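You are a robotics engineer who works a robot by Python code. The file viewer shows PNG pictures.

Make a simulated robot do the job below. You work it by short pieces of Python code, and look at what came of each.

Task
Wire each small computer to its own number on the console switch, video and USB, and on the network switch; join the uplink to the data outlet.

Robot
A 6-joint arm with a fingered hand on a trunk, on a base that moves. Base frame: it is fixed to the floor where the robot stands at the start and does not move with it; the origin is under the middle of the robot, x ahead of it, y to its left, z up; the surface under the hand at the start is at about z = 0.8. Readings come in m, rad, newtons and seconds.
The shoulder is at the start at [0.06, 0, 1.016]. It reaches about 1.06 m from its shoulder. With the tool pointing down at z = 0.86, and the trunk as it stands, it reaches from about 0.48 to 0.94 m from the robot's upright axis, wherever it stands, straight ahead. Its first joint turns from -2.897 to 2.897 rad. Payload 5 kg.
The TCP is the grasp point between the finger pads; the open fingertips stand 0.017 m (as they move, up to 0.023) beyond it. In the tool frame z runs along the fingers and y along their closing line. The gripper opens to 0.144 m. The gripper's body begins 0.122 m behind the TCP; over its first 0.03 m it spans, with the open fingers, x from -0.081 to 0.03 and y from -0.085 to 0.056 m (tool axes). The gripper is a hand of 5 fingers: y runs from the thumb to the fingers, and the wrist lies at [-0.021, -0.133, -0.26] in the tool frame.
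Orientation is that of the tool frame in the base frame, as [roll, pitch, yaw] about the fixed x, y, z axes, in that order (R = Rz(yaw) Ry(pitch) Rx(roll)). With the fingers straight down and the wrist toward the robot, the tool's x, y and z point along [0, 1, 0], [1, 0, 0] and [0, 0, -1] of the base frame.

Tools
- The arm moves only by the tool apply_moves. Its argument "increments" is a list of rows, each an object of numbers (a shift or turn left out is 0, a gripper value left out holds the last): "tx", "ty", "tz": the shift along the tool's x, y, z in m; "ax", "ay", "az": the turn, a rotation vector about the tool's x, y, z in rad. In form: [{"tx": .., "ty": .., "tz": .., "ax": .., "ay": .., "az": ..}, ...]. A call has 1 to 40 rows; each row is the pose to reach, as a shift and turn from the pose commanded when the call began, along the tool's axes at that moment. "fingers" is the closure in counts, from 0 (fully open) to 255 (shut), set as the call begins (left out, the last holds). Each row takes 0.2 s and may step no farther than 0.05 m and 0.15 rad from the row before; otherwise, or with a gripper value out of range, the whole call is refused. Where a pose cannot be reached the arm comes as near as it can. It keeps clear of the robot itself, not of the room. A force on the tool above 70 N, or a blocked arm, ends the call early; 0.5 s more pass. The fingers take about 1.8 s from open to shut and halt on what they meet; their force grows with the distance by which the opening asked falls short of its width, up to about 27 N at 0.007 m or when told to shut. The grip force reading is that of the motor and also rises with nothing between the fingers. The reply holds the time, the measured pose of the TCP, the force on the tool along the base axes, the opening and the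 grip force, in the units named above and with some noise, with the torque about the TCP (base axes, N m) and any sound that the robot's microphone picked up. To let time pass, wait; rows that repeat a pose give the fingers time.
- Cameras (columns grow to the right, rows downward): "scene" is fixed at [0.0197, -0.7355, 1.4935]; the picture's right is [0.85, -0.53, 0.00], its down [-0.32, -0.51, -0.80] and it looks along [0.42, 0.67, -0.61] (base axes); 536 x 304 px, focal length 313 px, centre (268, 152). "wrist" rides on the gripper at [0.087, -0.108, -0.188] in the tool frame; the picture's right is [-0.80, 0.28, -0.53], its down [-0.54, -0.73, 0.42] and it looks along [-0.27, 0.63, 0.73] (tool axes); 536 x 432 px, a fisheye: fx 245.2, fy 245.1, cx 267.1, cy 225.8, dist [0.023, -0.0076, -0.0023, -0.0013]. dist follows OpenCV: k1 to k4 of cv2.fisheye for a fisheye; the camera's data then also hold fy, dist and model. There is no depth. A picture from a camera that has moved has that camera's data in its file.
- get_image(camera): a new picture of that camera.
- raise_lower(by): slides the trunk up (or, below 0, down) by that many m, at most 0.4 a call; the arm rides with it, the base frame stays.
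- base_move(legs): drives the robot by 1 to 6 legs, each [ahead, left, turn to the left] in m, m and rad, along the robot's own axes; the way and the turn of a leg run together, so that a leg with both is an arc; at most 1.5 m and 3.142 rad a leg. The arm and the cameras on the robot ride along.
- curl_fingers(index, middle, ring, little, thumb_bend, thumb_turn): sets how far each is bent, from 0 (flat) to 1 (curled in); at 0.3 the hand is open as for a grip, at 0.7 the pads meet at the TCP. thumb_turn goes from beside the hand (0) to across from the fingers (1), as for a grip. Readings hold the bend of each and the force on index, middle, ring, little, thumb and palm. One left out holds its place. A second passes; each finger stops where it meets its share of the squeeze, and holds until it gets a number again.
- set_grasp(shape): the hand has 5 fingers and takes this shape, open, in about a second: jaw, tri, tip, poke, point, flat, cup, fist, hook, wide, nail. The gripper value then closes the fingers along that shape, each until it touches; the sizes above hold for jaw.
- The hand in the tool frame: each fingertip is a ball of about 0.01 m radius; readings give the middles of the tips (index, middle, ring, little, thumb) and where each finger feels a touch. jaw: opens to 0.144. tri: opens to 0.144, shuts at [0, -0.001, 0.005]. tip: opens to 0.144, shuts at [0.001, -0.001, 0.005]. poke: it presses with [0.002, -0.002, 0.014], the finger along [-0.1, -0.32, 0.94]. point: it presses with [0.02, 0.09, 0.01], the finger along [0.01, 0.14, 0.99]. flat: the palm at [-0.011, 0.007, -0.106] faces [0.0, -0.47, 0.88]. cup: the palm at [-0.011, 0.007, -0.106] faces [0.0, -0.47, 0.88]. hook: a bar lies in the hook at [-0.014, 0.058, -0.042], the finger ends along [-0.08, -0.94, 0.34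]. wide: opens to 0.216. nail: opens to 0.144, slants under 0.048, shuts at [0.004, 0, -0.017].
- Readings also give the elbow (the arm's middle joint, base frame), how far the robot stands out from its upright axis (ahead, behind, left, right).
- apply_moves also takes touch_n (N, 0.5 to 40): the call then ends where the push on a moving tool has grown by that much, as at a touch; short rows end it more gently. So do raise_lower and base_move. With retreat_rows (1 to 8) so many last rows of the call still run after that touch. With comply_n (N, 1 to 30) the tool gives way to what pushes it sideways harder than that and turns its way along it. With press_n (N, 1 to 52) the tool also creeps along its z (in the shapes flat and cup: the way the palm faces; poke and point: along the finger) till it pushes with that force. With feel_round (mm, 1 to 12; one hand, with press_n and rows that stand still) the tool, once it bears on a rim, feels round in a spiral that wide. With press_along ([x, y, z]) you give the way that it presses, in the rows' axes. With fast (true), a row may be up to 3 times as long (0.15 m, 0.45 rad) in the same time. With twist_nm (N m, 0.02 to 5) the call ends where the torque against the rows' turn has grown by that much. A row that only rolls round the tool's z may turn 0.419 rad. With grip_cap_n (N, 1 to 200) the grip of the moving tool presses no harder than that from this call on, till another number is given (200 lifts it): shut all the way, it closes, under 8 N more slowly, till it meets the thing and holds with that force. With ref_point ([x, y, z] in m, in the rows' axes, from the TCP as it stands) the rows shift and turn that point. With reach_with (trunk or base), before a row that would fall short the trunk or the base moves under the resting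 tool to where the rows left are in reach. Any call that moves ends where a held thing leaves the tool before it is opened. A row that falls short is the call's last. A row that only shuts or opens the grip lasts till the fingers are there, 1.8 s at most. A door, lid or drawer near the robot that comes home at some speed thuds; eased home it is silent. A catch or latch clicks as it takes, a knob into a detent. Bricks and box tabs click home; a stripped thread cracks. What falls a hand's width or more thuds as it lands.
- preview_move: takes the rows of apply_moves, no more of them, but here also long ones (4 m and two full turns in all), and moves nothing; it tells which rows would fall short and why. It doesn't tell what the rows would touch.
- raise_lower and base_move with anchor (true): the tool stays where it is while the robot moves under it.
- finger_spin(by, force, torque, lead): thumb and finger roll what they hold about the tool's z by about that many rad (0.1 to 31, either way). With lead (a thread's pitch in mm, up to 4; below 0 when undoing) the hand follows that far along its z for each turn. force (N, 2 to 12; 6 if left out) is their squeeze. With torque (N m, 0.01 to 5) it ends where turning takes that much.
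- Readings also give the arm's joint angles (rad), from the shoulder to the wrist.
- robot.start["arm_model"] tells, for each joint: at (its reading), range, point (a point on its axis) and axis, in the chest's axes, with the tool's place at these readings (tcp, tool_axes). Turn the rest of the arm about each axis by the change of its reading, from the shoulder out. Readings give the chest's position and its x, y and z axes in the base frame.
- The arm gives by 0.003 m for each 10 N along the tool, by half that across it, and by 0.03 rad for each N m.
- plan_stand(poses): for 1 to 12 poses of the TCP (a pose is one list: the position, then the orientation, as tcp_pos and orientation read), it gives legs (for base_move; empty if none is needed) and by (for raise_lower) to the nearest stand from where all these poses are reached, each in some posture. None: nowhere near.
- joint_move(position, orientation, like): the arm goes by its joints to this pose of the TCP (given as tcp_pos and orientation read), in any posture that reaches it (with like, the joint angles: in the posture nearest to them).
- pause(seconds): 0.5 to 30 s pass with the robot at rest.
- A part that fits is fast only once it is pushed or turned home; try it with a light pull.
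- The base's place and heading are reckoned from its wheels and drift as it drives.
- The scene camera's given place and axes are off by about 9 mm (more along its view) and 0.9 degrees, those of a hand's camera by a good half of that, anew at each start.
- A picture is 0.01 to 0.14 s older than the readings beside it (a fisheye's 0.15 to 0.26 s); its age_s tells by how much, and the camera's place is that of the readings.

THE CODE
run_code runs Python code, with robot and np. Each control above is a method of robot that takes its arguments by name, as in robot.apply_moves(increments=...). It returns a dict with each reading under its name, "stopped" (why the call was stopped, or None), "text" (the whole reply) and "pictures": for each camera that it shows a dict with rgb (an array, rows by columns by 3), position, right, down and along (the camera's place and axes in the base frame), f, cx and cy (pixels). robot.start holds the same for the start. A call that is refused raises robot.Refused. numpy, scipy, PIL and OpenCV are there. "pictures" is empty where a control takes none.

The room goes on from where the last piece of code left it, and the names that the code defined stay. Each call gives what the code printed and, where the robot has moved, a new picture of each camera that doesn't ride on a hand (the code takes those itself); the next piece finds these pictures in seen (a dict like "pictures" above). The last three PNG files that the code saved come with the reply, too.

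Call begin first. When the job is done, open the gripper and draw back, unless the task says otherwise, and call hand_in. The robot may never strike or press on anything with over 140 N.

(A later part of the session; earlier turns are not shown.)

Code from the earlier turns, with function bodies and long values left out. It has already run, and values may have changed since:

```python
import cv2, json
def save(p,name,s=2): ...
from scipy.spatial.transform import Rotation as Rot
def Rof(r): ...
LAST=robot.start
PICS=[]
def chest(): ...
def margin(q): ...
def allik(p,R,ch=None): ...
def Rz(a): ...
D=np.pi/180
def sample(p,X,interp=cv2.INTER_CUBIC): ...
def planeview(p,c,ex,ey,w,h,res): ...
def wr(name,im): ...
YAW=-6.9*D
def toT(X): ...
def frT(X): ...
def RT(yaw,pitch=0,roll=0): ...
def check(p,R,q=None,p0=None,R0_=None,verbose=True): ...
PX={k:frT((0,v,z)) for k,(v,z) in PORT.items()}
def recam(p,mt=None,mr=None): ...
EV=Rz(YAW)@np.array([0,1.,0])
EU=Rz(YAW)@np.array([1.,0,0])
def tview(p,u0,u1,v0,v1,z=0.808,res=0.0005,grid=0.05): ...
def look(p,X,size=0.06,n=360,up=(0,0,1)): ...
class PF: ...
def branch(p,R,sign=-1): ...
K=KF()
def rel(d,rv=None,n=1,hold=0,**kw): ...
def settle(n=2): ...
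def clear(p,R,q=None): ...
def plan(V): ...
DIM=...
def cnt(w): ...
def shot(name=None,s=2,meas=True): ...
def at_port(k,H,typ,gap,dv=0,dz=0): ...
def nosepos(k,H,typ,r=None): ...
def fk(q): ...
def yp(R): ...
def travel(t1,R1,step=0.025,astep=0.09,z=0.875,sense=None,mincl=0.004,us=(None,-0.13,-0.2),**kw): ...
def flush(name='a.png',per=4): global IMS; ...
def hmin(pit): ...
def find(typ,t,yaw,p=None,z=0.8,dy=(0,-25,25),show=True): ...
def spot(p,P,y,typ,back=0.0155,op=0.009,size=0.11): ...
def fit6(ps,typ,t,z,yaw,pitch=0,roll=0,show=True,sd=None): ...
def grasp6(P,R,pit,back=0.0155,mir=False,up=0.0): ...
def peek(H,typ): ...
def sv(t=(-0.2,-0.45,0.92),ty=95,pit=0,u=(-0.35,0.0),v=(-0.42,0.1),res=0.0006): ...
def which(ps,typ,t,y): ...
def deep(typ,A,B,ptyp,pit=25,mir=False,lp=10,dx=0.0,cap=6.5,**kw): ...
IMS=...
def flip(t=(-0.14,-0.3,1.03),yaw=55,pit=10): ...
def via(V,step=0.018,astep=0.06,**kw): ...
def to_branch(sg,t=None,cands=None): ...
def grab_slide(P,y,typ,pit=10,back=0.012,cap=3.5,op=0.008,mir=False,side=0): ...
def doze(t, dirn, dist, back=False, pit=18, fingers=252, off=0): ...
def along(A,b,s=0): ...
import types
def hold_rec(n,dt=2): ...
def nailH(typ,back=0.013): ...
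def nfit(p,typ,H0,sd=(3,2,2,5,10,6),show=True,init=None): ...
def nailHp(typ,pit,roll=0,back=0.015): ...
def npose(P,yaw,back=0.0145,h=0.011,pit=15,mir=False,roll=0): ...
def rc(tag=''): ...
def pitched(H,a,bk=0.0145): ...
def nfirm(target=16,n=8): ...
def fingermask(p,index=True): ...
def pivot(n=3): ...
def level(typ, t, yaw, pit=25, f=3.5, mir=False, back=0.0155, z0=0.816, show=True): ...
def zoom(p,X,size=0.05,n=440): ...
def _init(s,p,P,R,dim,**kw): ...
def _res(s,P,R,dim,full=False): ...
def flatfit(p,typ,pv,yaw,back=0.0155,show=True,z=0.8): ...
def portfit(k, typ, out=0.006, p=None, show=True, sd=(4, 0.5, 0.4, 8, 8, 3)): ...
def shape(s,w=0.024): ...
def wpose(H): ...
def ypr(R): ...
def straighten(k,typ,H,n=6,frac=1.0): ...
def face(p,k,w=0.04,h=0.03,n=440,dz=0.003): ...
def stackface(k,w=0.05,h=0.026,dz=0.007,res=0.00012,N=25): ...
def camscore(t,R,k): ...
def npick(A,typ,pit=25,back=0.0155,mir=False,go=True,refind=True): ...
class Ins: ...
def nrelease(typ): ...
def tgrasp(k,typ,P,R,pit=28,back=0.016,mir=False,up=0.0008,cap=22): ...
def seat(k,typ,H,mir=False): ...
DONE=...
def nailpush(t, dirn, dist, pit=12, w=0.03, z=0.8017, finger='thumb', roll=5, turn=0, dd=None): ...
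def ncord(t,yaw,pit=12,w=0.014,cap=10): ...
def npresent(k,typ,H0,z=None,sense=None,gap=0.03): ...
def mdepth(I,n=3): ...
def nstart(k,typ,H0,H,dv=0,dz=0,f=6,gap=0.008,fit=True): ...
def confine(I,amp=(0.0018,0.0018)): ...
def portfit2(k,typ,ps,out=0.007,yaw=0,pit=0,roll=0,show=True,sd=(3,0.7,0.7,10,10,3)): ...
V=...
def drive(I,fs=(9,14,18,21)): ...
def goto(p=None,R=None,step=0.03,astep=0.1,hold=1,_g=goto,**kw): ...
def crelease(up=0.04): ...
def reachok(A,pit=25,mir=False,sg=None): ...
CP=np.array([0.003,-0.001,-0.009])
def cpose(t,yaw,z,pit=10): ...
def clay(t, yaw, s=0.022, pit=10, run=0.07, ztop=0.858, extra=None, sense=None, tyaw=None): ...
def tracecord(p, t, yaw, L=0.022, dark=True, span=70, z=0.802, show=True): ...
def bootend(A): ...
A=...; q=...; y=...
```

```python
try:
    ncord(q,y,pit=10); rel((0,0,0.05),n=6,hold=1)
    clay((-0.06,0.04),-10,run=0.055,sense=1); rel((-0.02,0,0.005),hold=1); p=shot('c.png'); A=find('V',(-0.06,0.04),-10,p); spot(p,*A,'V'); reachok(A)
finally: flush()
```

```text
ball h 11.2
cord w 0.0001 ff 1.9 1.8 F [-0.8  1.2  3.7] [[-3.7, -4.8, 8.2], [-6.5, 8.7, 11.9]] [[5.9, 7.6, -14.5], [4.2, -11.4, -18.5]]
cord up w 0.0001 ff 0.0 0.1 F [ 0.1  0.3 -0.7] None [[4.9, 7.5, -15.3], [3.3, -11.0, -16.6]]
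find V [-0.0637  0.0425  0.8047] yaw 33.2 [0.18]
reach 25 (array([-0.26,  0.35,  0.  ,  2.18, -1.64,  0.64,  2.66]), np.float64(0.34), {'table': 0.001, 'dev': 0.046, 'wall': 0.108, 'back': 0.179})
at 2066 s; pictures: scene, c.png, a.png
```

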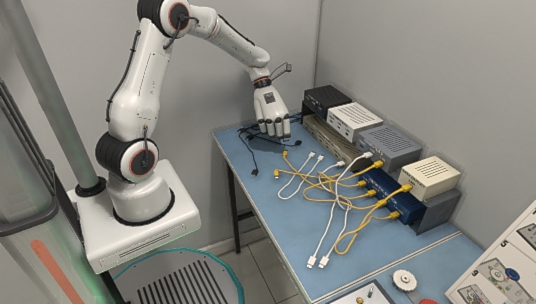

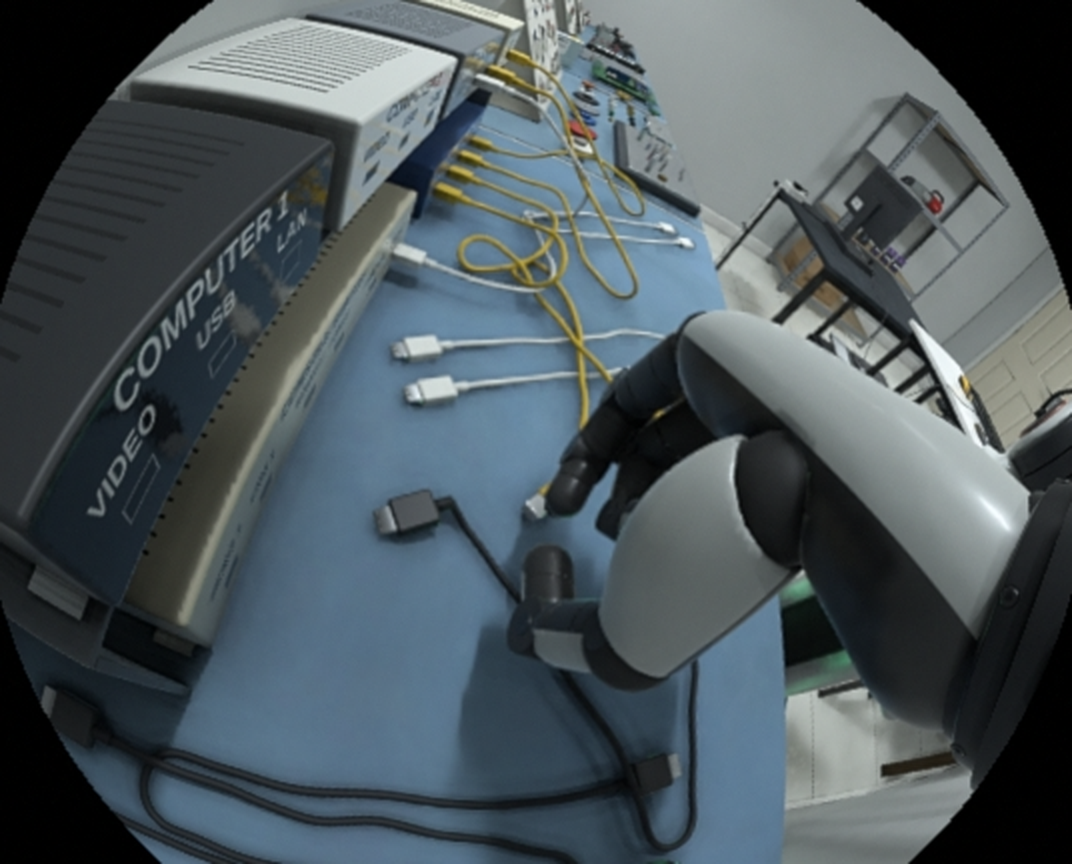

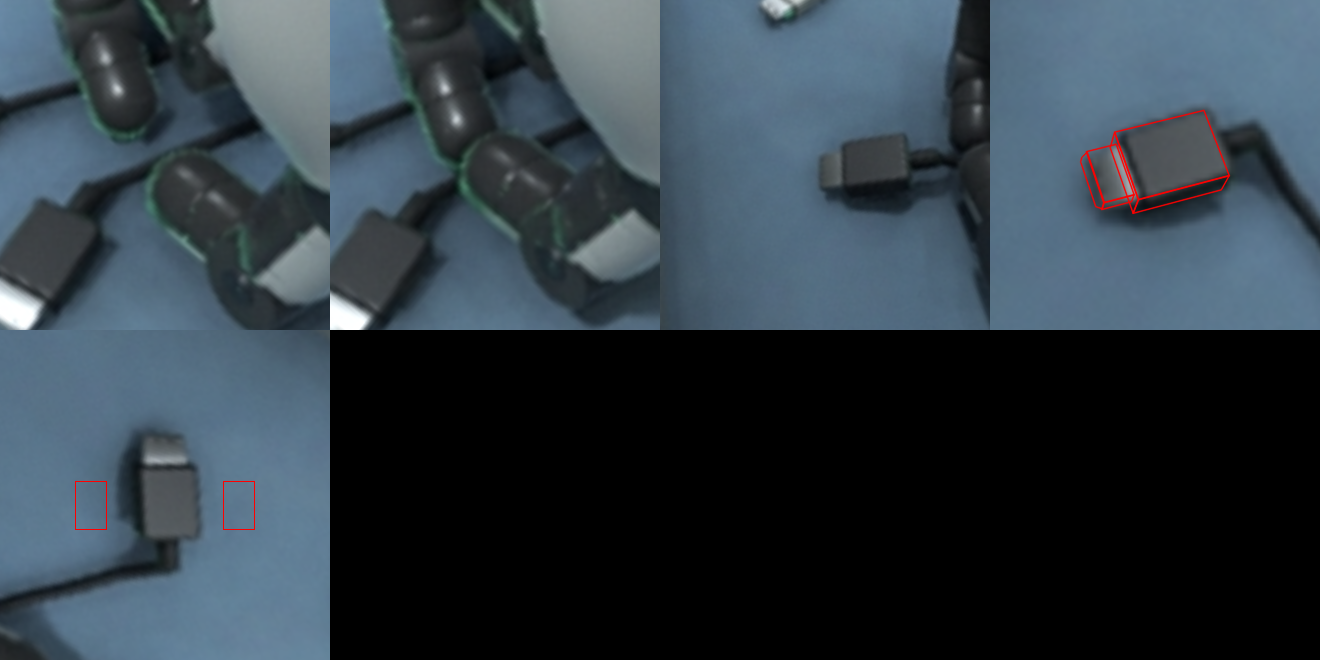

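```python
try:
    H0=npick(A,'V'); rel((0,0,0.014),n=3,hold=1); rc('lift')
    g,Rp=at_port('KV2',H0,'V',0.025,0,0.003); goto(g,Rp,step=0.012,astep=0.07); I=nstart('KV2','V',H0,H0,f=6); save(PICS[-1],'b.png')
finally: flush()
```

```text
NO ROUTE [-0.0733  0.0356  0.8342] (np.float64(33.1520876093201), np.float64(25.0))
Traceback (most recent call last):
  File "code197", line 2, in <module>
    H0=npick(A,'V'); rel((0,0,0.014),n=3,hold=1); rc('lift')
  File "code160", line 7, in npick
    if np.linalg.norm(Rot.from_matrix(Rp@K.R.T).as_rotvec())>0.6 or np.linalg.norm(g-K.p)>0.12: travel(toT(g+[0,0,0.04]),Rp,z=0.86,fingers=cnt(w),grip_cap_n=5)
                                                                                                ~~~~~~^^^^^^^^^^^^^^^^^^^^^^^^^^^^^^^^^^^^^^^^^^^^^^^^^^^^^^^^^
  File "code44", line 41, in travel
    if ps is None: print('NO ROUTE',t1,yp(R1)); raise RuntimeError('no route')
                                                ^^^^^^^^^^^^^^^^^^^^^^^^^^^^^^
RuntimeError: no route
at 2066 s; pictures: none, as the robot has not moved
```

```python
g,Rp=npose(*A,pit=25); check(g+[0,0,0.04],Rp); print(np.round(LAST['joint angles'],2),toT(K.p),yp(K.R))
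```

```text
q [-0.26  0.26  0.    2.17 -1.5   0.66  2.48] margin 0.39 jump 0.06 err 0.0000 {'table': 0.021, 'dev': 0.046, 'wall': 0.007, 'back': 0.172}
[-0.4   0.47  0.    1.76 -1.06  1.56  2.15] [-0.1364  0.0491  0.8408] (np.float64(-10.101568713219708), np.float64(10.013957807864665))
at 2066 s; pictures: none, as the robot has not moved
```

```python
try:
    goto(g+[0,0,0.04],Rp,step=0.015,astep=0.08)
    H0=npick(A,'V'); rel((0,0,0.014),n=3,hold=1); rc('lift')
    g,Rp=at_port('KV2',H0,'V',0.025,0,0.003); check(g,Rp); goto(g,Rp,step=0.012,astep=0.07); I=nstart('KV2','V',H0,H0,f=6); save(PICS[-1],'b.png')
finally: flush()
```

```text
find V [-0.0646  0.0428  0.8047] yaw 35.9 [0.08]
ball h 11.4
down w 0.0314 ff 1.2 3.3 F [-0.7  0.6  4.3] [[-7.4, -6.8, 9.4], [-5.6, 7.8, 10.7]] [[3.0, 25.8, -16.4], [3.3, -26.6, -17.9]]
shut w 0.0142 ff 18.4 19.7 F [-0.5  0.7  2.9] [[0.8, -7.5, 0.4], [-0.3, 6.8, 1.3]] [[3.2, 15.8, -15.9], [2.9, -19.3, -18.6]]
  nose [22.4 -0.5 -1.5] roll 0.0 yaw -1.0 pitch 24.8 contacts in plug [[-13.9, -8.9, 6.0], [-16.6, 10.2, 6.7]]
lift w 0.0142 ff 9.0 9.0 F [ 0.2 -0.6 -0.7] [[0.0, -7.9, 0.5], [-0.3, 8.4, 0.2]] [[4.0, 16.5, -16.3], [3.7, -18.5, -18.4]]
q [-0.29  0.5   0.    1.87 -1.3   1.13  2.49] margin 0.39 jump 0.04 err 0.0000 {'table': -0.005, 'dev': 0.033, 'wall': 0.074, 'back': 0.149}
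  nose [23.2 -0.5 -1.7] roll 1.3 yaw -1.0 pitch 24.9 contacts in plug [[-14.6, -10.2, 4.7], [-17.7, 10.1, 5.9]]
 x [-0.5  0.   0. ] a [0. 0. 0.] F [ 0.  -0.3  0.4] d -0.5 ff 9.5 9.5
 x [0.7 0.  0. ] a [0. 0. 0.] F [-0.5 -0.4 -0.2] d 0.5 ff 9.6 9.7
 x [1.9 0.  0. ] a [0. 0. 0.] F [-2.1 -0.2  0.8] d 0.9 ff 16.2 15.8
 x [3.1 0.  0.2] a [0. 0. 0.] F [-3.7 -1.1  0.3] d 1.5 ff 19.0 17.8
 x [ 4.2 -0.3  0.2] a [0. 0. 0.] F [-5.  -1.3 -0.2] d 1.9 ff 19.1 18.2
 x [ 4.6 -0.7  0.2] a [0. 0. 0.] F [-5.3 -0.8  0.8] d 2.2 ff 19.1 18.3
 x [ 4.9 -1.   0.5] a [0. 0. 0.] F [-5.  -0.9  0.6] d 2.7 ff 18.8 18.6
 x [ 5.4 -1.2  0.7] a [0. 0. 0.] F [-6.9  0.4  0.5] d 2.3 ff 18.2 18.8
nose [ 2.9 -0.8  0.7]
 w 0.0138 ff 18.2 18.8 F [-7.1  0.6  1.2] [[0.1, -6.6, 0.0], [0.1, 8.2, 0.3]] [[4.7, 16.0, -16.3], [3.9, -19.0, -17.6]]
at 2100 s; pictures: scene, b.png, a.png
```

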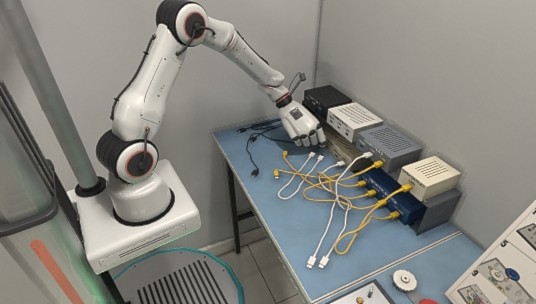

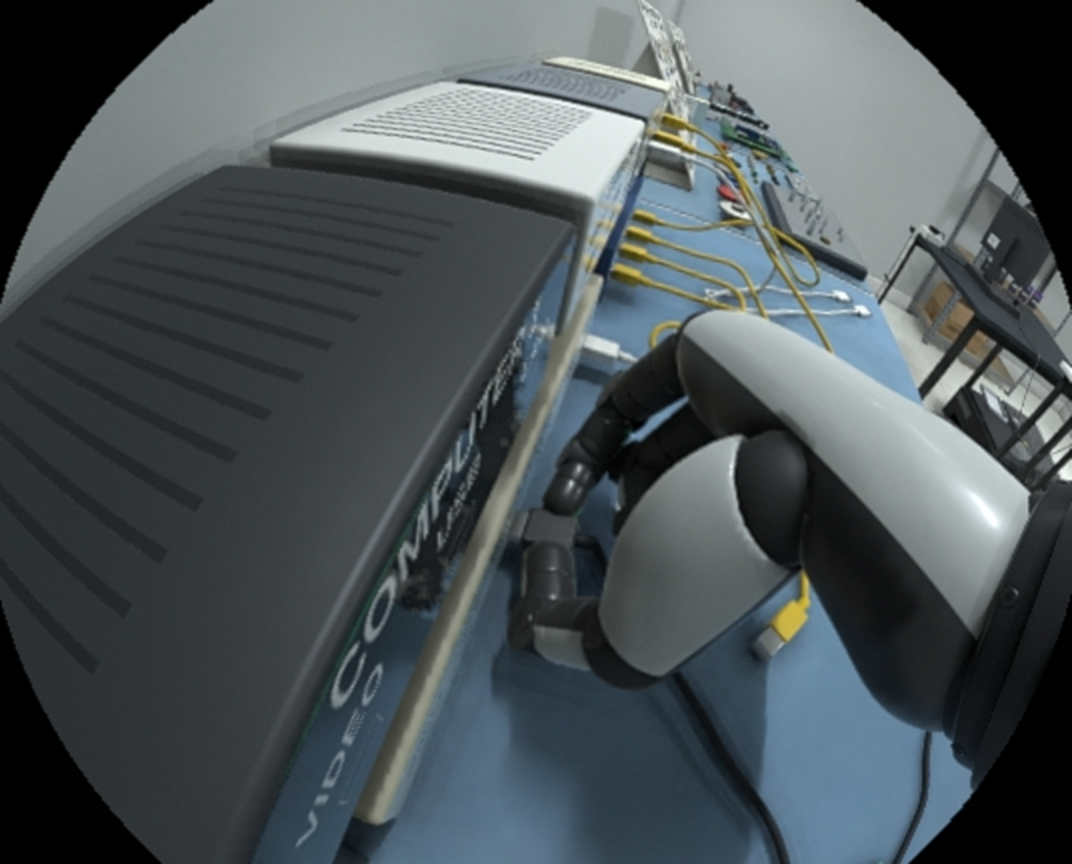

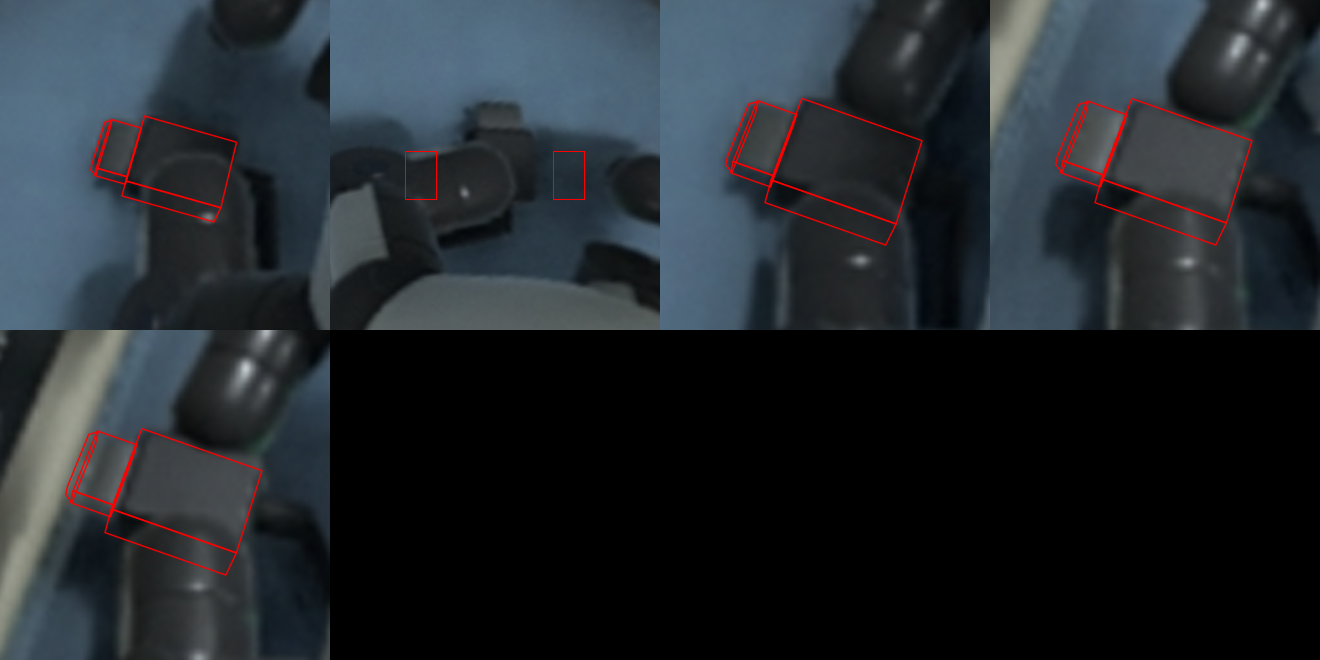

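```python
def tipview(k,typ,out=0.005,side=False):
    shape('tip',DIM[typ][1]+0.01); t=toT(PX[k]); goto(frT((-0.05,t[1],t[2]+0.031)),RT(0,30)); settle(1); p=shot()
    best=None
    for y,pt in ((0,0),(10,0),(-10,0),(0,-12)):
        ims0=len(IMS); r=portfit2(k,typ,[p],out=out,yaw=y,pit=pt,sd=(4,0.5,0.4,8,5,2))
        if best is None or r[2]<best[2]: best=r+(IMS[-1],)
        del IMS[ims0:]
        if best[2]<0.25: break
    IMS.append(best[3]); return best[:2]
try:
    I.press(8.8,step=0.001); print(np.round(nosepos('KV2',I.H,'V'),1)); nrelease('V'); P,R=tipview('KV2','V')
finally: flush()
```

```text
x [ 6.2 -1.2  0.7] a [0. 0. 0.] F [-7.6  0.9  0.7] d 2.8 ff 18.1 19.1
 x [ 6.8 -1.   0.9] a [0. 0. 0.] F [-8.3  1.5  1.4] d 3.0 ff 17.9 19.7
[ 3.5 -0.7  2.9]
portfit KV2 gap 9.6 [-0.1 -0. ] ypr [-8.4 -6.   0.4] [0.11]
at 2115 s; pictures: scene, a.png
```

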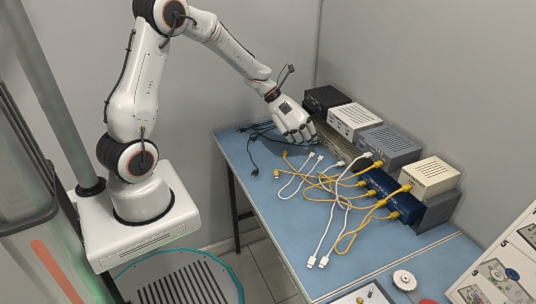

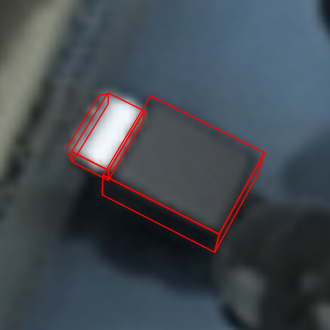

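```python
try:
    pa=PICS[-1]; rel((-0.03,0,0.01),n=2); travel((-0.11,-0.04,0.86),RT(75,0),z=0.865); settle(1); pb=shot('b.png')
    for pt in (-5,-25): P,R,c=portfit2('KV2','V',[pa,pb],out=0.009,yaw=-8,pit=pt,sd=(4,2,2,10,10,4))
finally: flush()
```

```text
portfit KV2 gap 5.4 [-2.8  3.2] ypr [-11.9 -24.7   1.6] [0.36 0.16]
portfit KV2 gap 11.1 [ 4.3 -0.3] ypr [ -1.7 -36.8  13. ] [0.27 0.24]
at 2122 s; pictures: scene, b.png, a.png
```

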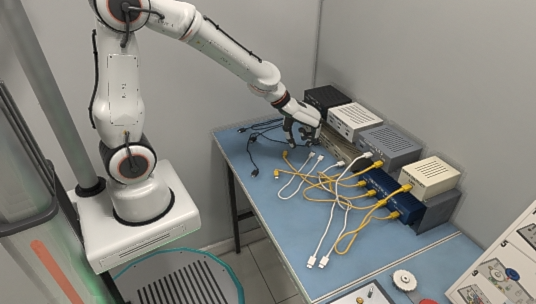

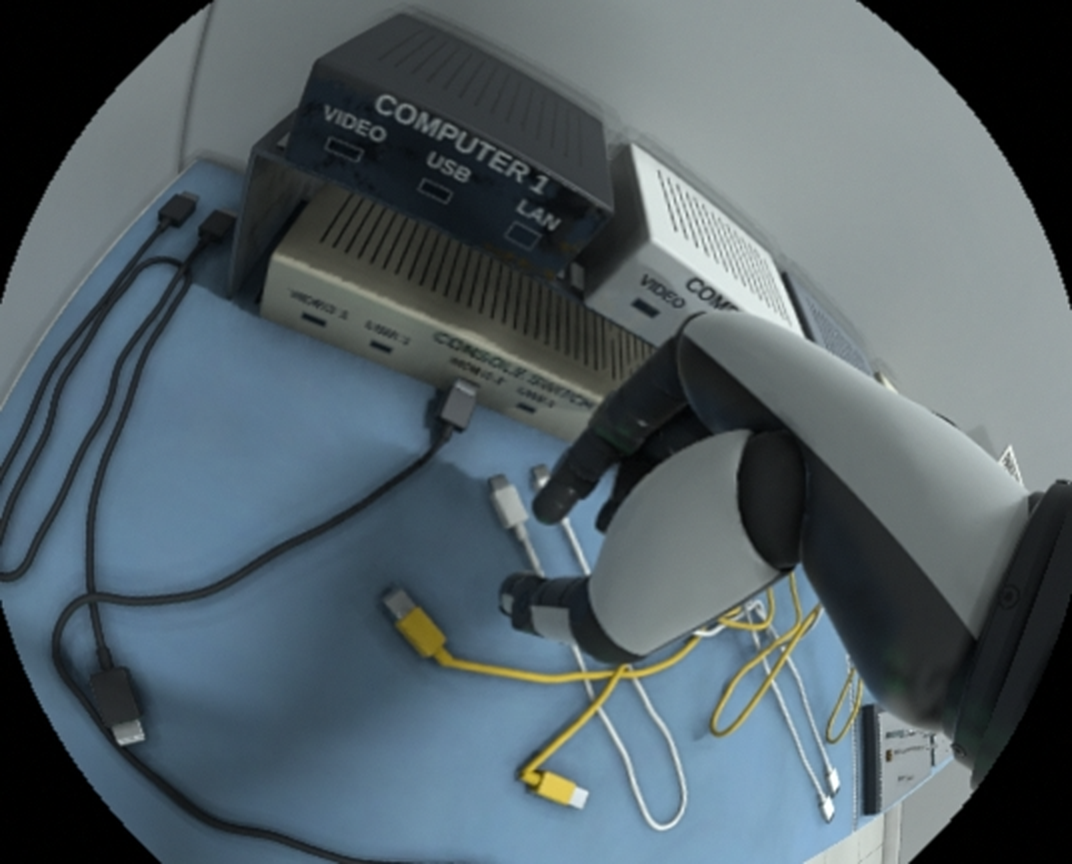

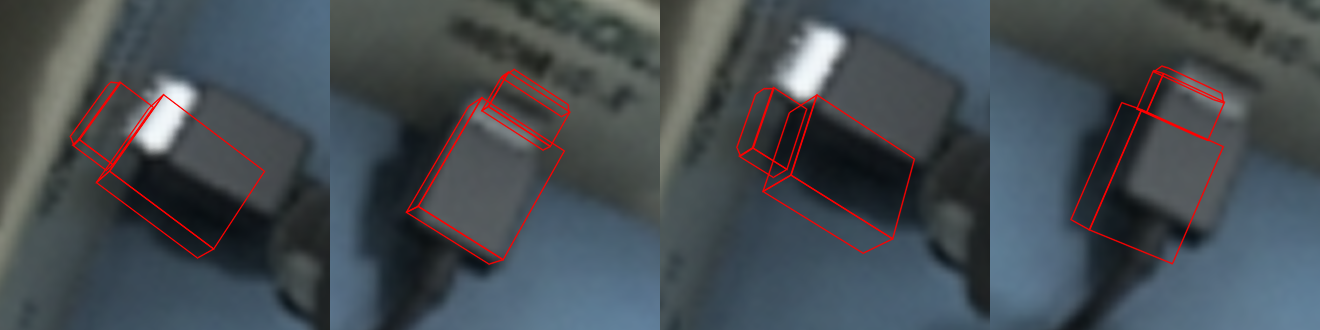

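```python
STIFF=[1.0]
def _res(s,P,R,dim,full=False):
    C=s.cover(P,R,dim); bg=1-C.sum(1,keepdims=True); x,y=s.xy.T; Q=np.c_[x,y,x*x,y*y,x*y]
    A=np.c_[C,bg,bg*Q,C[:,:1]*s.Bb,C[:,6:7]*s.Bn]; Aw=A*s.wt[:,None]; k=(40 if s.sig>2 else 8 if s.sig>1.3 else 2 if s.sig>1 else 1); kb=k*(STIFF[0] if dim[1]<0.017 else 60)
    H=Aw.T@Aw+np.diag([1e-3]*19+[0.25*kb]*10+[0.15*k*(STIFF[0] if dim[1]<0.017 else 4)]*5)
    for i,j,l in [(0,k,0.15) for k in range(1,6)]+[(6,k,0.05) for k in range(7,12)]+[(0,12,0.3)]: H[i,i]+=l;H[j,j]+=l;H[i,j]-=l;H[j,i]-=l
    co=np.linalg.solve(H,Aw.T@(s.y*s.wt[:,None])); r=A@co-s.y
    if full: return r,A@co
    return (r*s.wt[:,None]).ravel()
PF.res=_res
P0,R0=portfit2('KV2','V',[pa],out=0.0096,yaw=-8,pit=-6,sd=(4,0.5,0.4,8,5,2))[:2]
los=(P0-pa['position']); los/=np.linalg.norm(los)
for s in (-0.003,0,0.003):
    t=toT(P0+los*s); fit6([pa,pb],'V',t[:2],t[2],-6,-8,0)
flush()
```

```text
portfit KV2 gap 12.4 [ 0.4 -0.1] ypr [-8.5 -4.9 -0.6] [0.53]
fit6 [-0.0128 -0.0021  0.8336] yaw,pitch,roll [-10.8 -31.3  22.7] [0.29 0.22]
fit6 [-0.0103 -0.0002  0.8302] yaw,pitch,roll [ -8.9 -34.1  10.8] [0.57 0.19]
fit6 [-0.0077  0.0007  0.8269] yaw,pitch,roll [ -4.6 -34.5  13.7] [0.55 0.16]
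at 2122 s; pictures: a.png
```

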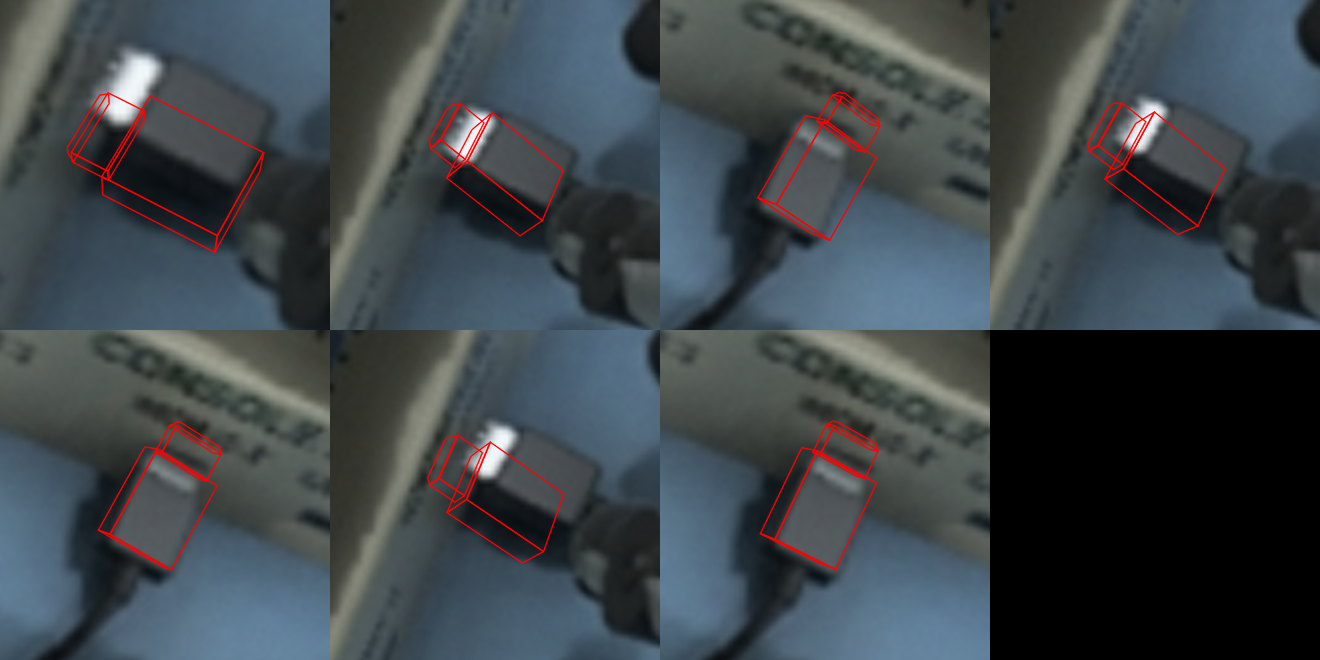

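```python
pa=recam(pa)
for pt in (-5,-20): P,R,c=portfit2('KV2','V',[pa,pb],out=0.009,yaw=-8,pit=pt,sd=(4,2,2,10,10,4))
flush()
```

```text
portfit KV2 gap 9.6 [0.3 1.7] ypr [ -9.2 -10.1   4.2] [0.11 0.15]
portfit KV2 gap 9.6 [0.5 2.1] ypr [ -8.9 -11.2   4.3] [0.11 0.15]
at 2122 s; pictures: a.png
```

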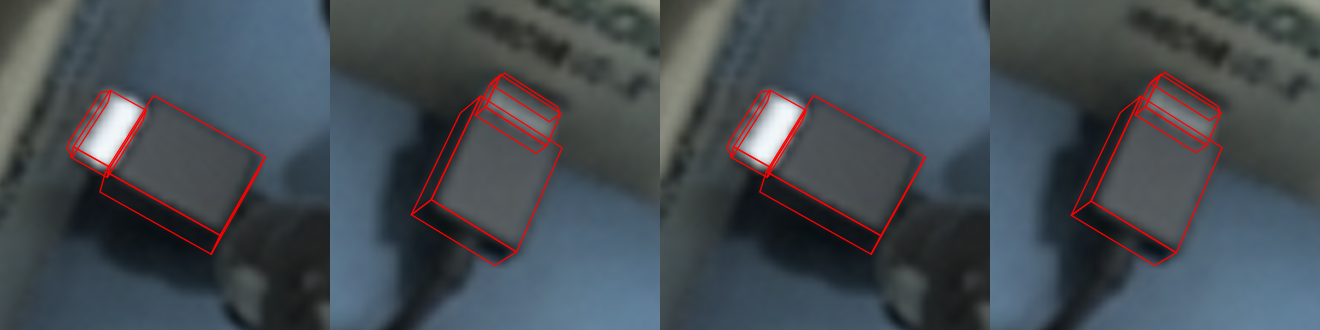

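```python
try:
    P,R,c=portfit2('KV2','V',[pa,pb],out=0.0096,yaw=-9,pit=-10,sd=(4,1.5,1.2,10,10,2.5),show=False)
    g,Rp=grasp6(P,R,20,back=0.016,up=0.0008); print(toT(g)); travel(toT(g+[-0.015,0,0.035]),Rp,z=0.865,fingers=cnt(0.029)); print(check(g,Rp)[4])
    H0=tgrasp('KV2','V',P,R,pit=20,back=0.016); peek(H0,'V')
    rel((-0.015,0,0.004),n=4,hold=1); rc(); H=npresent('KV3','V',H0,z=0.845); save(PICS[-1],'b.png')
finally: flush()
```

```text
portfit KV2 gap 9.4 [-0.1  0.8] ypr [-9.6 -8.7  2.5] [0.11 0.15]
[-0.0275  0.0006  0.8208]
NO ROUTE [-0.0424 -0.0013  0.8558] (np.float64(-9.258896406230512), np.float64(28.755476724850304))
Traceback (most recent call last):
  File "code204", line 3, in <module>
    g,Rp=grasp6(P,R,20,back=0.016,up=0.0008); print(toT(g)); travel(toT(g+[-0.015,0,0.035]),Rp,z=0.865,fingers=cnt(0.029)); print(check(g,Rp)[4])
                                                             ~~~~~~^^^^^^^^^^^^^^^^^^^^^^^^^^^^^^^^^^^^^^^^^^^^^^^^^^^^^^^
  File "code44", line 41, in travel
    if ps is None: print('NO ROUTE',t1,yp(R1)); raise RuntimeError('no route')
                                                ^^^^^^^^^^^^^^^^^^^^^^^^^^^^^^
RuntimeError: no route
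at 2122 s; pictures: none, as the robot has not moved
```

```python
print(np.round(LAST['joint angles'],2)); q=branch(g,Rp,1); print(np.round(q,2),margin(q),clear(g,Rp,q))
V=[((-0.10,-0.04,0.865),RT(40,0)),((-0.08,-0.03,0.865),RT(15,15)),(toT(g+[-0.015,0,0.035]),Rp)]; plan(V)
```

```text
[-0.02  0.1   0.    2.2  -0.91  0.39  1.01]
Traceback (most recent call last):
  File "code205", line 1, in <module>
    print(np.round(LAST['joint angles'],2)); q=branch(g,Rp,1); print(np.round(q,2),margin(q),clear(g,Rp,q))
                                                                     ~~~~~~~~^^^^^
TypeError: unsupported operand type(s) for *: 'NoneType' and 'float'
at 2122 s; pictures: none, as the robot has not moved
```

```python
print([np.round(q,2) for q in allik(g,Rp)])
V=[((-0.10,-0.04,0.865),RT(40,0)),((-0.08,-0.03,0.865),RT(15,15)),(toT(g+[-0.015,0,0.035]),Rp),(toT(g),Rp)]; plan(V)
```

```text
[]
q [ 0.08  1.57  0.    1.53 -4.9   3.21 -1.37] margin -2.63 jump 4.29 err 0.2929 {'table': -0.349, 'dev': 0.044, 'wall': 0.135, 'back': 0.177}
q [-0.08  1.72  0.    1.05 -4.38  3.21 -1.46] margin -1.97 jump 0.07 err 0.2166 {'table': -0.314, 'dev': 0.047, 'wall': 0.128, 'back': 0.171}
q [-0.1   1.98  0.    0.35 -4.11  3.   -1.66] margin -1.73 jump 0.59 err 0.1758 {'table': -0.307, 'dev': 0.029, 'wall': 0.06, 'back': 0.07}
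q [-0.08  1.98  0.    0.43 -5.09  3.42 -2.62] margin -2.22 jump 0.60 err 0.1781 {'table': -0.292, 'dev': 0.014, 'wall': 0.058, 'back': 0.076}
at 2122 s; pictures: none, as the robot has not moved
```

```python
R0=Rot.from_matrix(np.array(robot.start['arm_model']['tool_axes']).T).as_matrix()
cp,cR=chest(); a,b,_,_=fk(np.array(LAST['joint angles'])); print(cp+cR@a-np.array(LAST['tcp_pos']),Rot.from_matrix(cR@b@Rof(LAST).T).as_rotvec())
import dis
used=set()
def gl(co):
    for i in dis.get_instructions(co):
        if i.opname=='LOAD_GLOBAL': used.add(i.argval)
    for c_ in co.co_consts:
        if hasattr(c_,'co_code'): gl(c_)
for n,f in list(globals().items()):
    if isinstance(f,types.FunctionType) and f.__code__.co_filename.startswith('code'): gl(f.__code__)
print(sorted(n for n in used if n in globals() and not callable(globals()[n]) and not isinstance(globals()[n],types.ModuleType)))
V=[((-0.10,-0.04,0.865),RT(40,0)),((-0.08,-0.03,0.865),RT(15,15)),(toT(g+[-0.015,0,0.035]),Rp),(toT(g),Rp)]; plan(V)
```

```text
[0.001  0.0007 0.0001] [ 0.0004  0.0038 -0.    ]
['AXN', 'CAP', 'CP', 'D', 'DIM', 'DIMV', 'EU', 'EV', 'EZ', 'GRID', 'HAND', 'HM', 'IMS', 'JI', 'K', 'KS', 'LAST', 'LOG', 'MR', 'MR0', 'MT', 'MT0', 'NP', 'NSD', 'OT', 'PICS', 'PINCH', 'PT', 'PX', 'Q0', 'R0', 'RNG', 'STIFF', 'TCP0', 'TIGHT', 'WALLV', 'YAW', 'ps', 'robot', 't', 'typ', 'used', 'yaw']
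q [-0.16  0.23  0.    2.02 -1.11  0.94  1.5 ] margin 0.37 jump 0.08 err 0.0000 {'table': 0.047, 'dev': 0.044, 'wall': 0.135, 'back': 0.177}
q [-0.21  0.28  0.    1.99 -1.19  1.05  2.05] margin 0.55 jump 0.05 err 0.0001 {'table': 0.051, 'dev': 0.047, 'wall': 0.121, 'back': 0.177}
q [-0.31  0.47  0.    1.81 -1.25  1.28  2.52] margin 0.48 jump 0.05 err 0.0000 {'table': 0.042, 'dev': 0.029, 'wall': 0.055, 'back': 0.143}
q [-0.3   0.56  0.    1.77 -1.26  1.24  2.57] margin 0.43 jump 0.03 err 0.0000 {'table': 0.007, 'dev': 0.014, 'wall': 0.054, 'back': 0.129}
at 2122 s; pictures: none, as the robot has not moved
```

```python
try:
    via(V[:3],fingers=cnt(0.029))
    H0=tgrasp('KV2','V',P,R,pit=20,back=0.016); peek(H0,'V')
    rel((-0.015,0,0.004),n=4,hold=1); rc(); H=npresent('KV3','V',H0,z=0.845); save(PICS[-1],'b.png')
finally: flush()
```

```text
tgrasp w 0.0158 ff 21.2 20.4 F [-0.4 -1.  -0.2] [[-0.9, -5.3, -0.6], [-0.2, 8.2, 0.4]] [[1.4, 14.6, 5.9], [-0.3, -18.8, 3.8]]
  nose [22.9 -1.  13.5] roll -0.0 yaw -0.0 pitch 20.0 contacts in plug [[-15.4, -10.3, 0.0], [-16.7, 9.6, 0.7]]
 w 0.0158 ff 21.1 21.0 F [ 0.1 -0.3 -0.9] [[0.9, -5.8, -0.6], [-0.1, 7.9, 0.7]] [[0.7, 14.9, 5.5], [-0.3, -18.8, 3.8]]
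at KV3 w 0.0158 ff 20.9 21.0 F [0.9 0.2 0.8] [[1.3, -6.3, -0.3], [0.8, 7.7, 0.9]] [[0.7, 14.9, 5.5], [-0.3, -18.8, 3.8]]
  nose [23.5 -1.7 15.1] roll -0.4 yaw 0.8 pitch 21.5 contacts in plug [[-16.6, -10.4, 1.0], [-17.4, 9.8, 0.6]]
at 2142 s; pictures: scene, b.png, a.png
```

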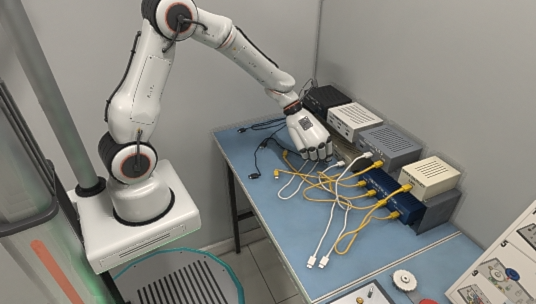

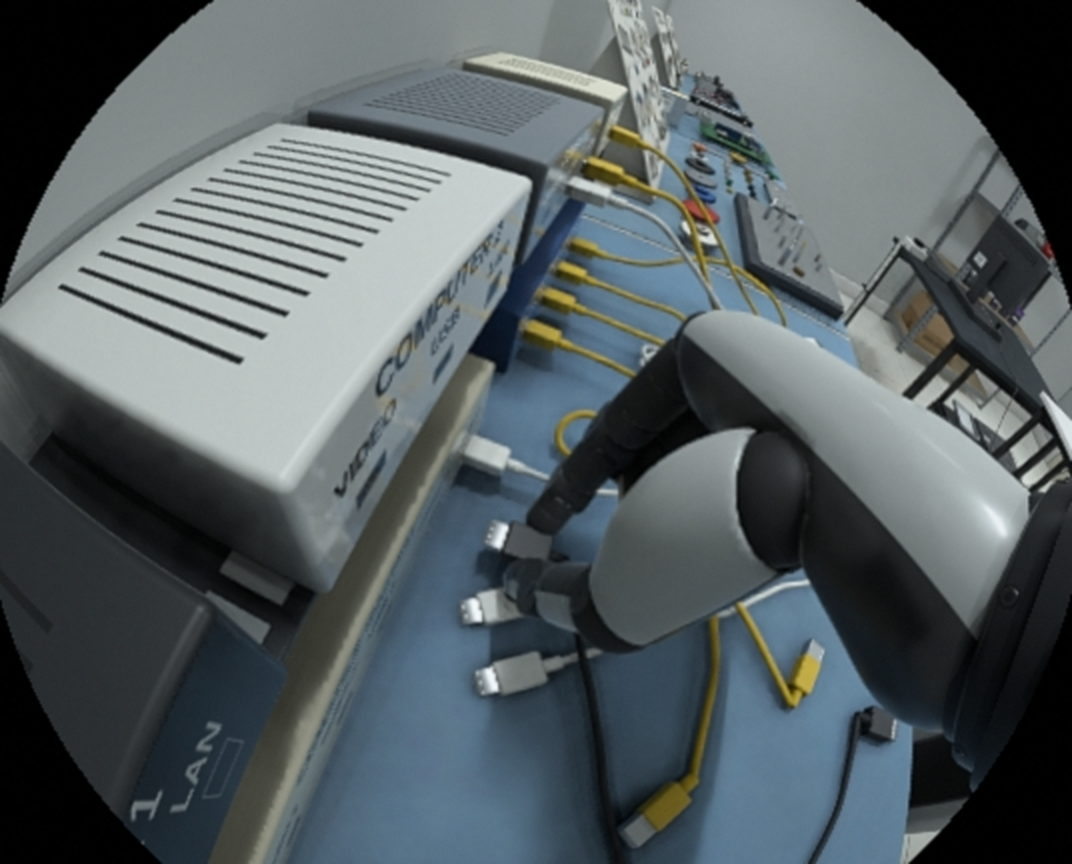

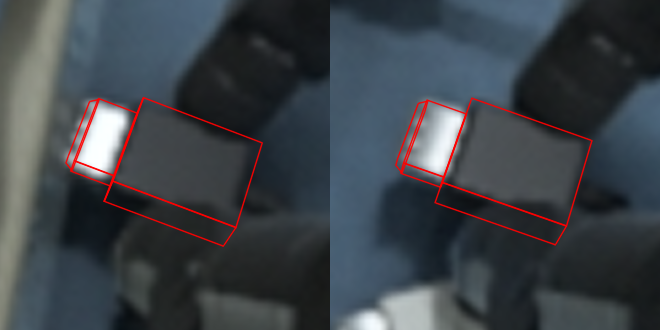

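```python
try:
    g,Rp=at_port('KV3',H,'V',0.006,0,0.006); goto(g,Rp,step=0.008)
    I=nstart('KV3','V',H0,H,gap=0.004)
    if I.depth()>2.0 and drive(I): seat('KV3','V',I.H); DONE.append('KV3')
finally: flush()
```

```text
nose [24.5 -0.2 14.6] roll 0.1 yaw -1.4 pitch 20.6 contacts in plug [[-16.3, -9.9, -0.4], [-17.4, 9.5, 1.7]]
  nose [24.2 -0.5 14.7] roll 0.6 yaw -1.3 pitch 21.0 contacts in plug [[-15.8, -9.8, -0.5], [-17.5, 9.9, 1.4]]
 x [-0.5  0.   0. ] a [0. 0. 0.] F [-0.1  0.2  0.5] d -0.5 ff 20.0 19.8
 x [0.7 0.  0. ] a [0. 0. 0.] F [-1.6 -0.1  0.3] d -0.0 ff 20.1 19.7
 x [1.9 0.  0. ] a [0. 0. 0.] F [-2.9  0.2  0.6] d 0.6 ff 20.0 20.3
 x [3.1 0.  0. ] a [0. 0. 0.] F [-3.3 -0.4  0.4] d 1.6 ff 20.3 19.9
 x [4.3 0.  0. ] a [0. 0. 0.] F [-4.4 -0.5  0.2] d 2.3 ff 20.3 19.9
 x [5. 0. 0.] a [0. 0. 0.] F [-6.2 -1.5  0.5] d 2.2 ff 20.7 19.4
nose [3.7 0.2 0.8]
 w 0.0143 ff 20.7 19.4 F [-5.8 -1.6  1. ] [[-0.8, -5.6, -0.1], [0.3, 7.5, 1.7]] [[1.8, 15.7, 6.0], [-1.5, -17.9, 2.3]]
drive [ 3.3 -1.7 -0.4] x [ 6.9 -0.9  0. ] a [0. 0. 0.] F [-8.8 -1.2  0.7] d 2.9 ff 20.9 20.4
drive [ 6.3 -1.7  1.4] x [12.1 -1.5  1.4] a [0. 0. 0.] F [-13.7  -0.1   1.6] d 5.9 ff 20.3 22.0
HEARD ['heard: snap']
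drive [ 8.8 -1.5  2.2] x [13.3 -1.5  1.9] a [0. 0. 0.] F [-10.8   1.    0. ] d 8.4 ff 19.8 21.7
home [ 9.1 -1.5  2.2] [-14.1   2.1   0.9] []
pull [6.7 0.8 0.6] [ 3.5 -0.5 -1.5]
portfit KV3 gap -0.5 [ 0. -0.] ypr [-1.7 -0.1  1.3] [np.float64(0.228)]
at 2170 s; pictures: scene, a.png
```

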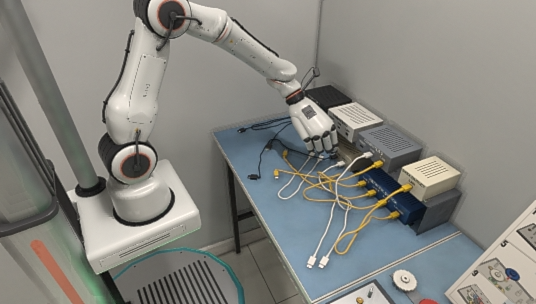

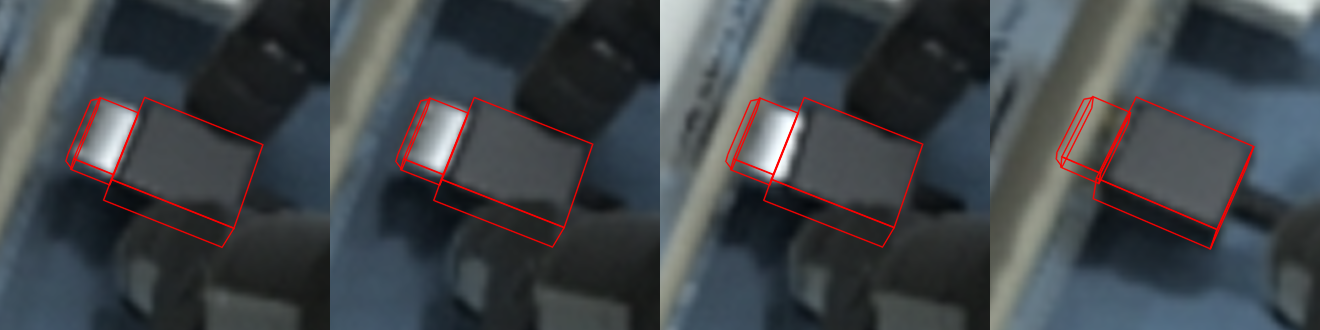

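```python
try:
    rel((-0.05,0,0.03),n=3); p=sv((-0.15,-0.12,0.90),105,0,u=(-0.36,0.02),v=(-0.32,0.27)); save(p,'c.png')
finally: flush()
```

```text
at 2179 s; pictures: scene, b.png, c.png
```

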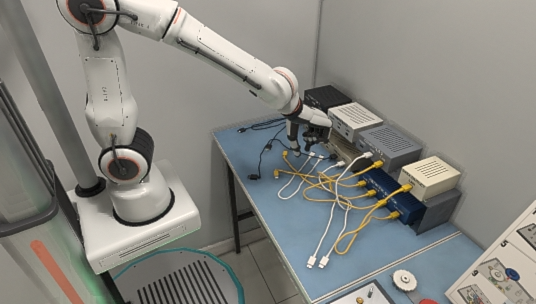

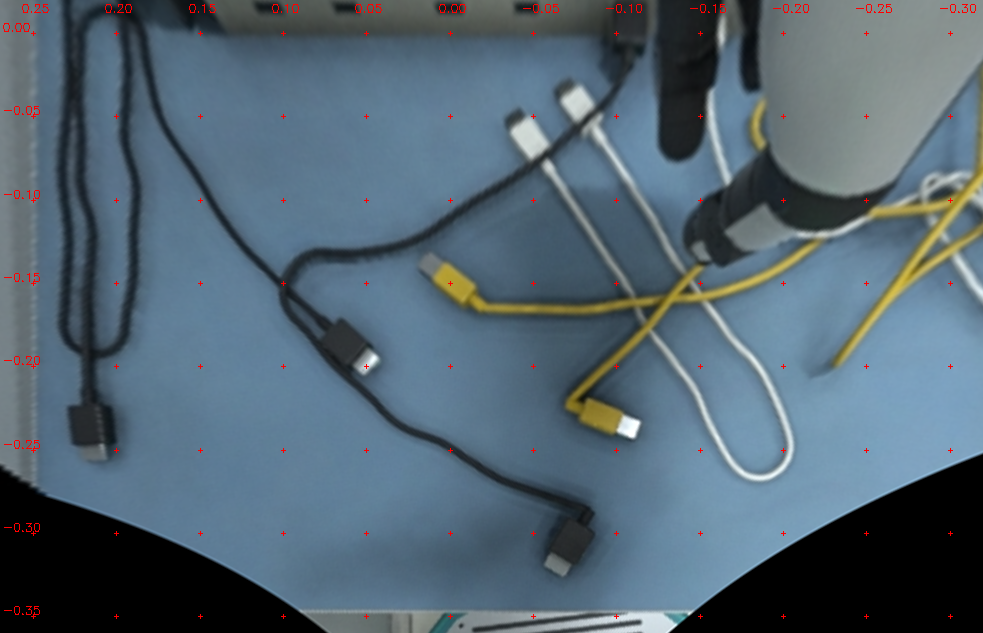

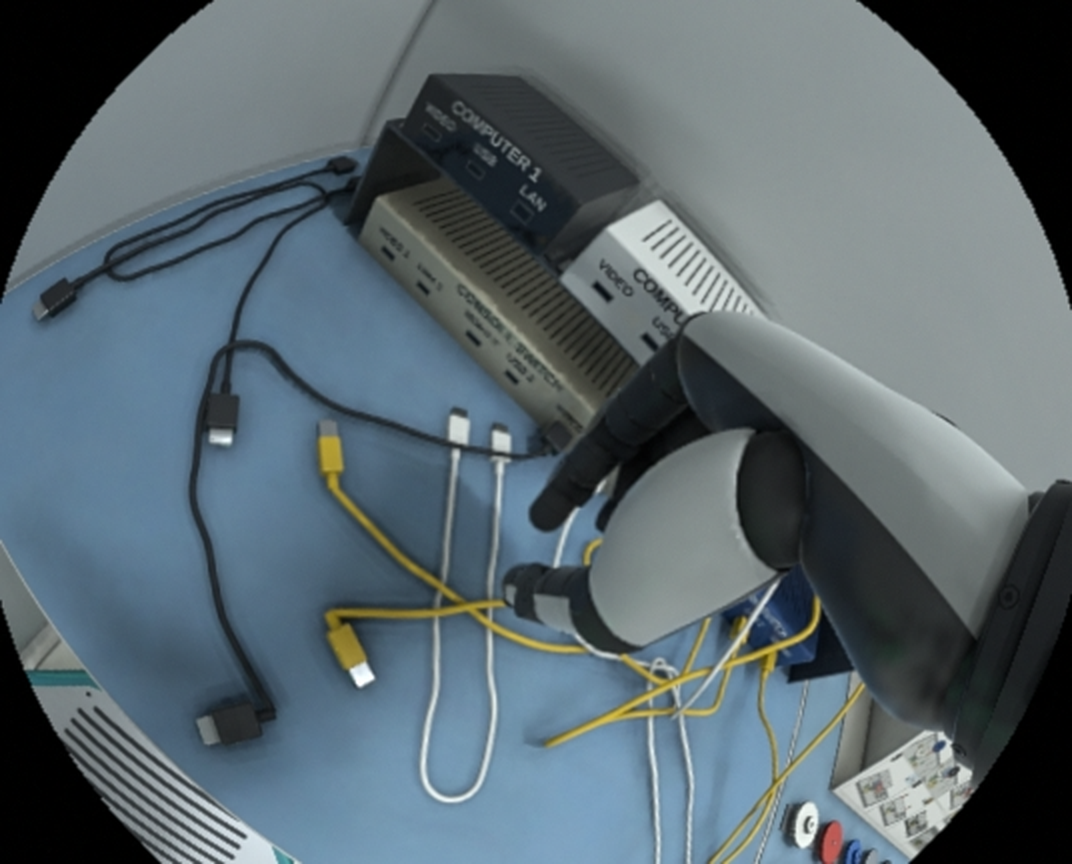

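```python
A=find('V',(-0.318,-0.068),150,p); reachok(A)
Y1=find('L',(-0.145,0.005),52,p); Y2=find('L',(-0.237,-0.099),250,p); B1=find('V',(-0.193,0.056),225,p); flush()
for nm,B in (('Y1',Y1),('Y2',Y2),('B1',B1)):
    for dy in (0,-180):
        for pit in (25,15): print(nm,round(B[1]+dy),end=' '); reachok((B[0],B[1]+dy),pit)
```

```text
find V [-0.3149 -0.067   0.8047] yaw 153.2 [0.09]
reach 25 (array([ 0.52,  0.36,  0.  ,  2.16,  0.38,  1.34, -2.24]), np.float64(0.4), {'table': 0.001, 'dev': 0.168, 'wall': 0.284, 'back': 0.296})
find L [-0.1456  0.005   0.8056] yaw 53.8 [0.14]
find L [-0.2349 -0.1012  0.8056] yaw 247.9 [0.15]
find V [-0.1937  0.054   0.8047] yaw 227.5 [0.1]
Y1 54 reach 25 (array([-0.04,  0.13,  0.  ,  2.51, -2.53,  0.35, -3.04]), np.float64(-0.04), {'table': 0.001, 'dev': 0.107, 'wall': 0.175, 'back': 0.24})
Y1 54 reach 15 (array([-0.12,  0.14,  0.  ,  2.42, -1.76,  0.39,  2.42]), np.float64(0.14), {'table': -0.0, 'dev': 0.103, 'wall': 0.148, 'back': 0.236})
Y1 -126 reach 25 (array([-0.05,  1.  ,  0.  ,  1.04, -0.64,  2.32, -3.06]), np.float64(-0.06), {'table': 0.001, 'dev': -0.029, 'wall': 0.131, 'back': 0.028})
Y1 -126 reach 15 (array([-0.01,  0.89,  0.  ,  1.2 , -0.44,  2.09, -3.05]), np.float64(-0.05), {'table': -0.0, 'dev': -0.006, 'wall': 0.142, 'back': 0.048})
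Y2 248 reach 25 (array([ 0.02,  0.7 ,  0.  ,  1.59, -0.66,  1.97,  3.14]), np.float64(-0.13), {'table': 0.001, 'dev': 0.009, 'wall': 0.203, 'back': 0.133})
Y2 248 reach 15 (array([ 0.08,  0.63,  0.  ,  1.66, -0.53,  1.87,  3.04]), np.float64(-0.04), {'table': -0.0, 'dev': 0.028, 'wall': 0.237, 'back': 0.147})
Y2 68 reach 25 (array([ 0.52, -0.01,  0.  ,  2.68,  1.99,  0.48, -2.01]), np.float64(-0.11), {'table': 0.001, 'dev': 0.184, 'wall': 0.28, 'back': 0.317})
Y2 68 reach 15 (array([ 0.37, -0.07,  0.  ,  2.67,  2.37,  0.21, -2.21]), np.float64(-0.1), {'table': -0.0, 'dev': 0.182, 'wall': 0.27, 'back': 0.315})
B1 228 reach 25 (array([-0.1 ,  0.88,  0.  ,  1.26, -0.4 ,  2.1 , -2.82]), np.float64(0.19), {'table': 0.001, 'dev': -0.025, 'wall': 0.089, 'back': 0.074})
B1 228 reach 15 (array([-0.07,  0.77,  0.  ,  1.41, -0.24,  1.89, -2.85]), np.float64(0.16), {'table': -0.0, 'dev': 0.002, 'wall': 0.098, 'back': 0.098})
B1 48 reach 25 (array([-0.31,  0.07,  0.  ,  2.59, -2.03,  0.54,  2.97]), np.float64(-0.02), {'table': 0.001, 'dev': 0.161, 'wall': 0.116, 'back': 0.294})
B1 48 reach 15 (array([-0.36,  0.09,  0.  ,  2.48, -1.57,  0.61,  2.42]), np.float64(0.08), {'table': -0.0, 'dev': 0.157, 'wall': 0.092, 'back': 0.29})
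at 2179 s; pictures: a.png
```

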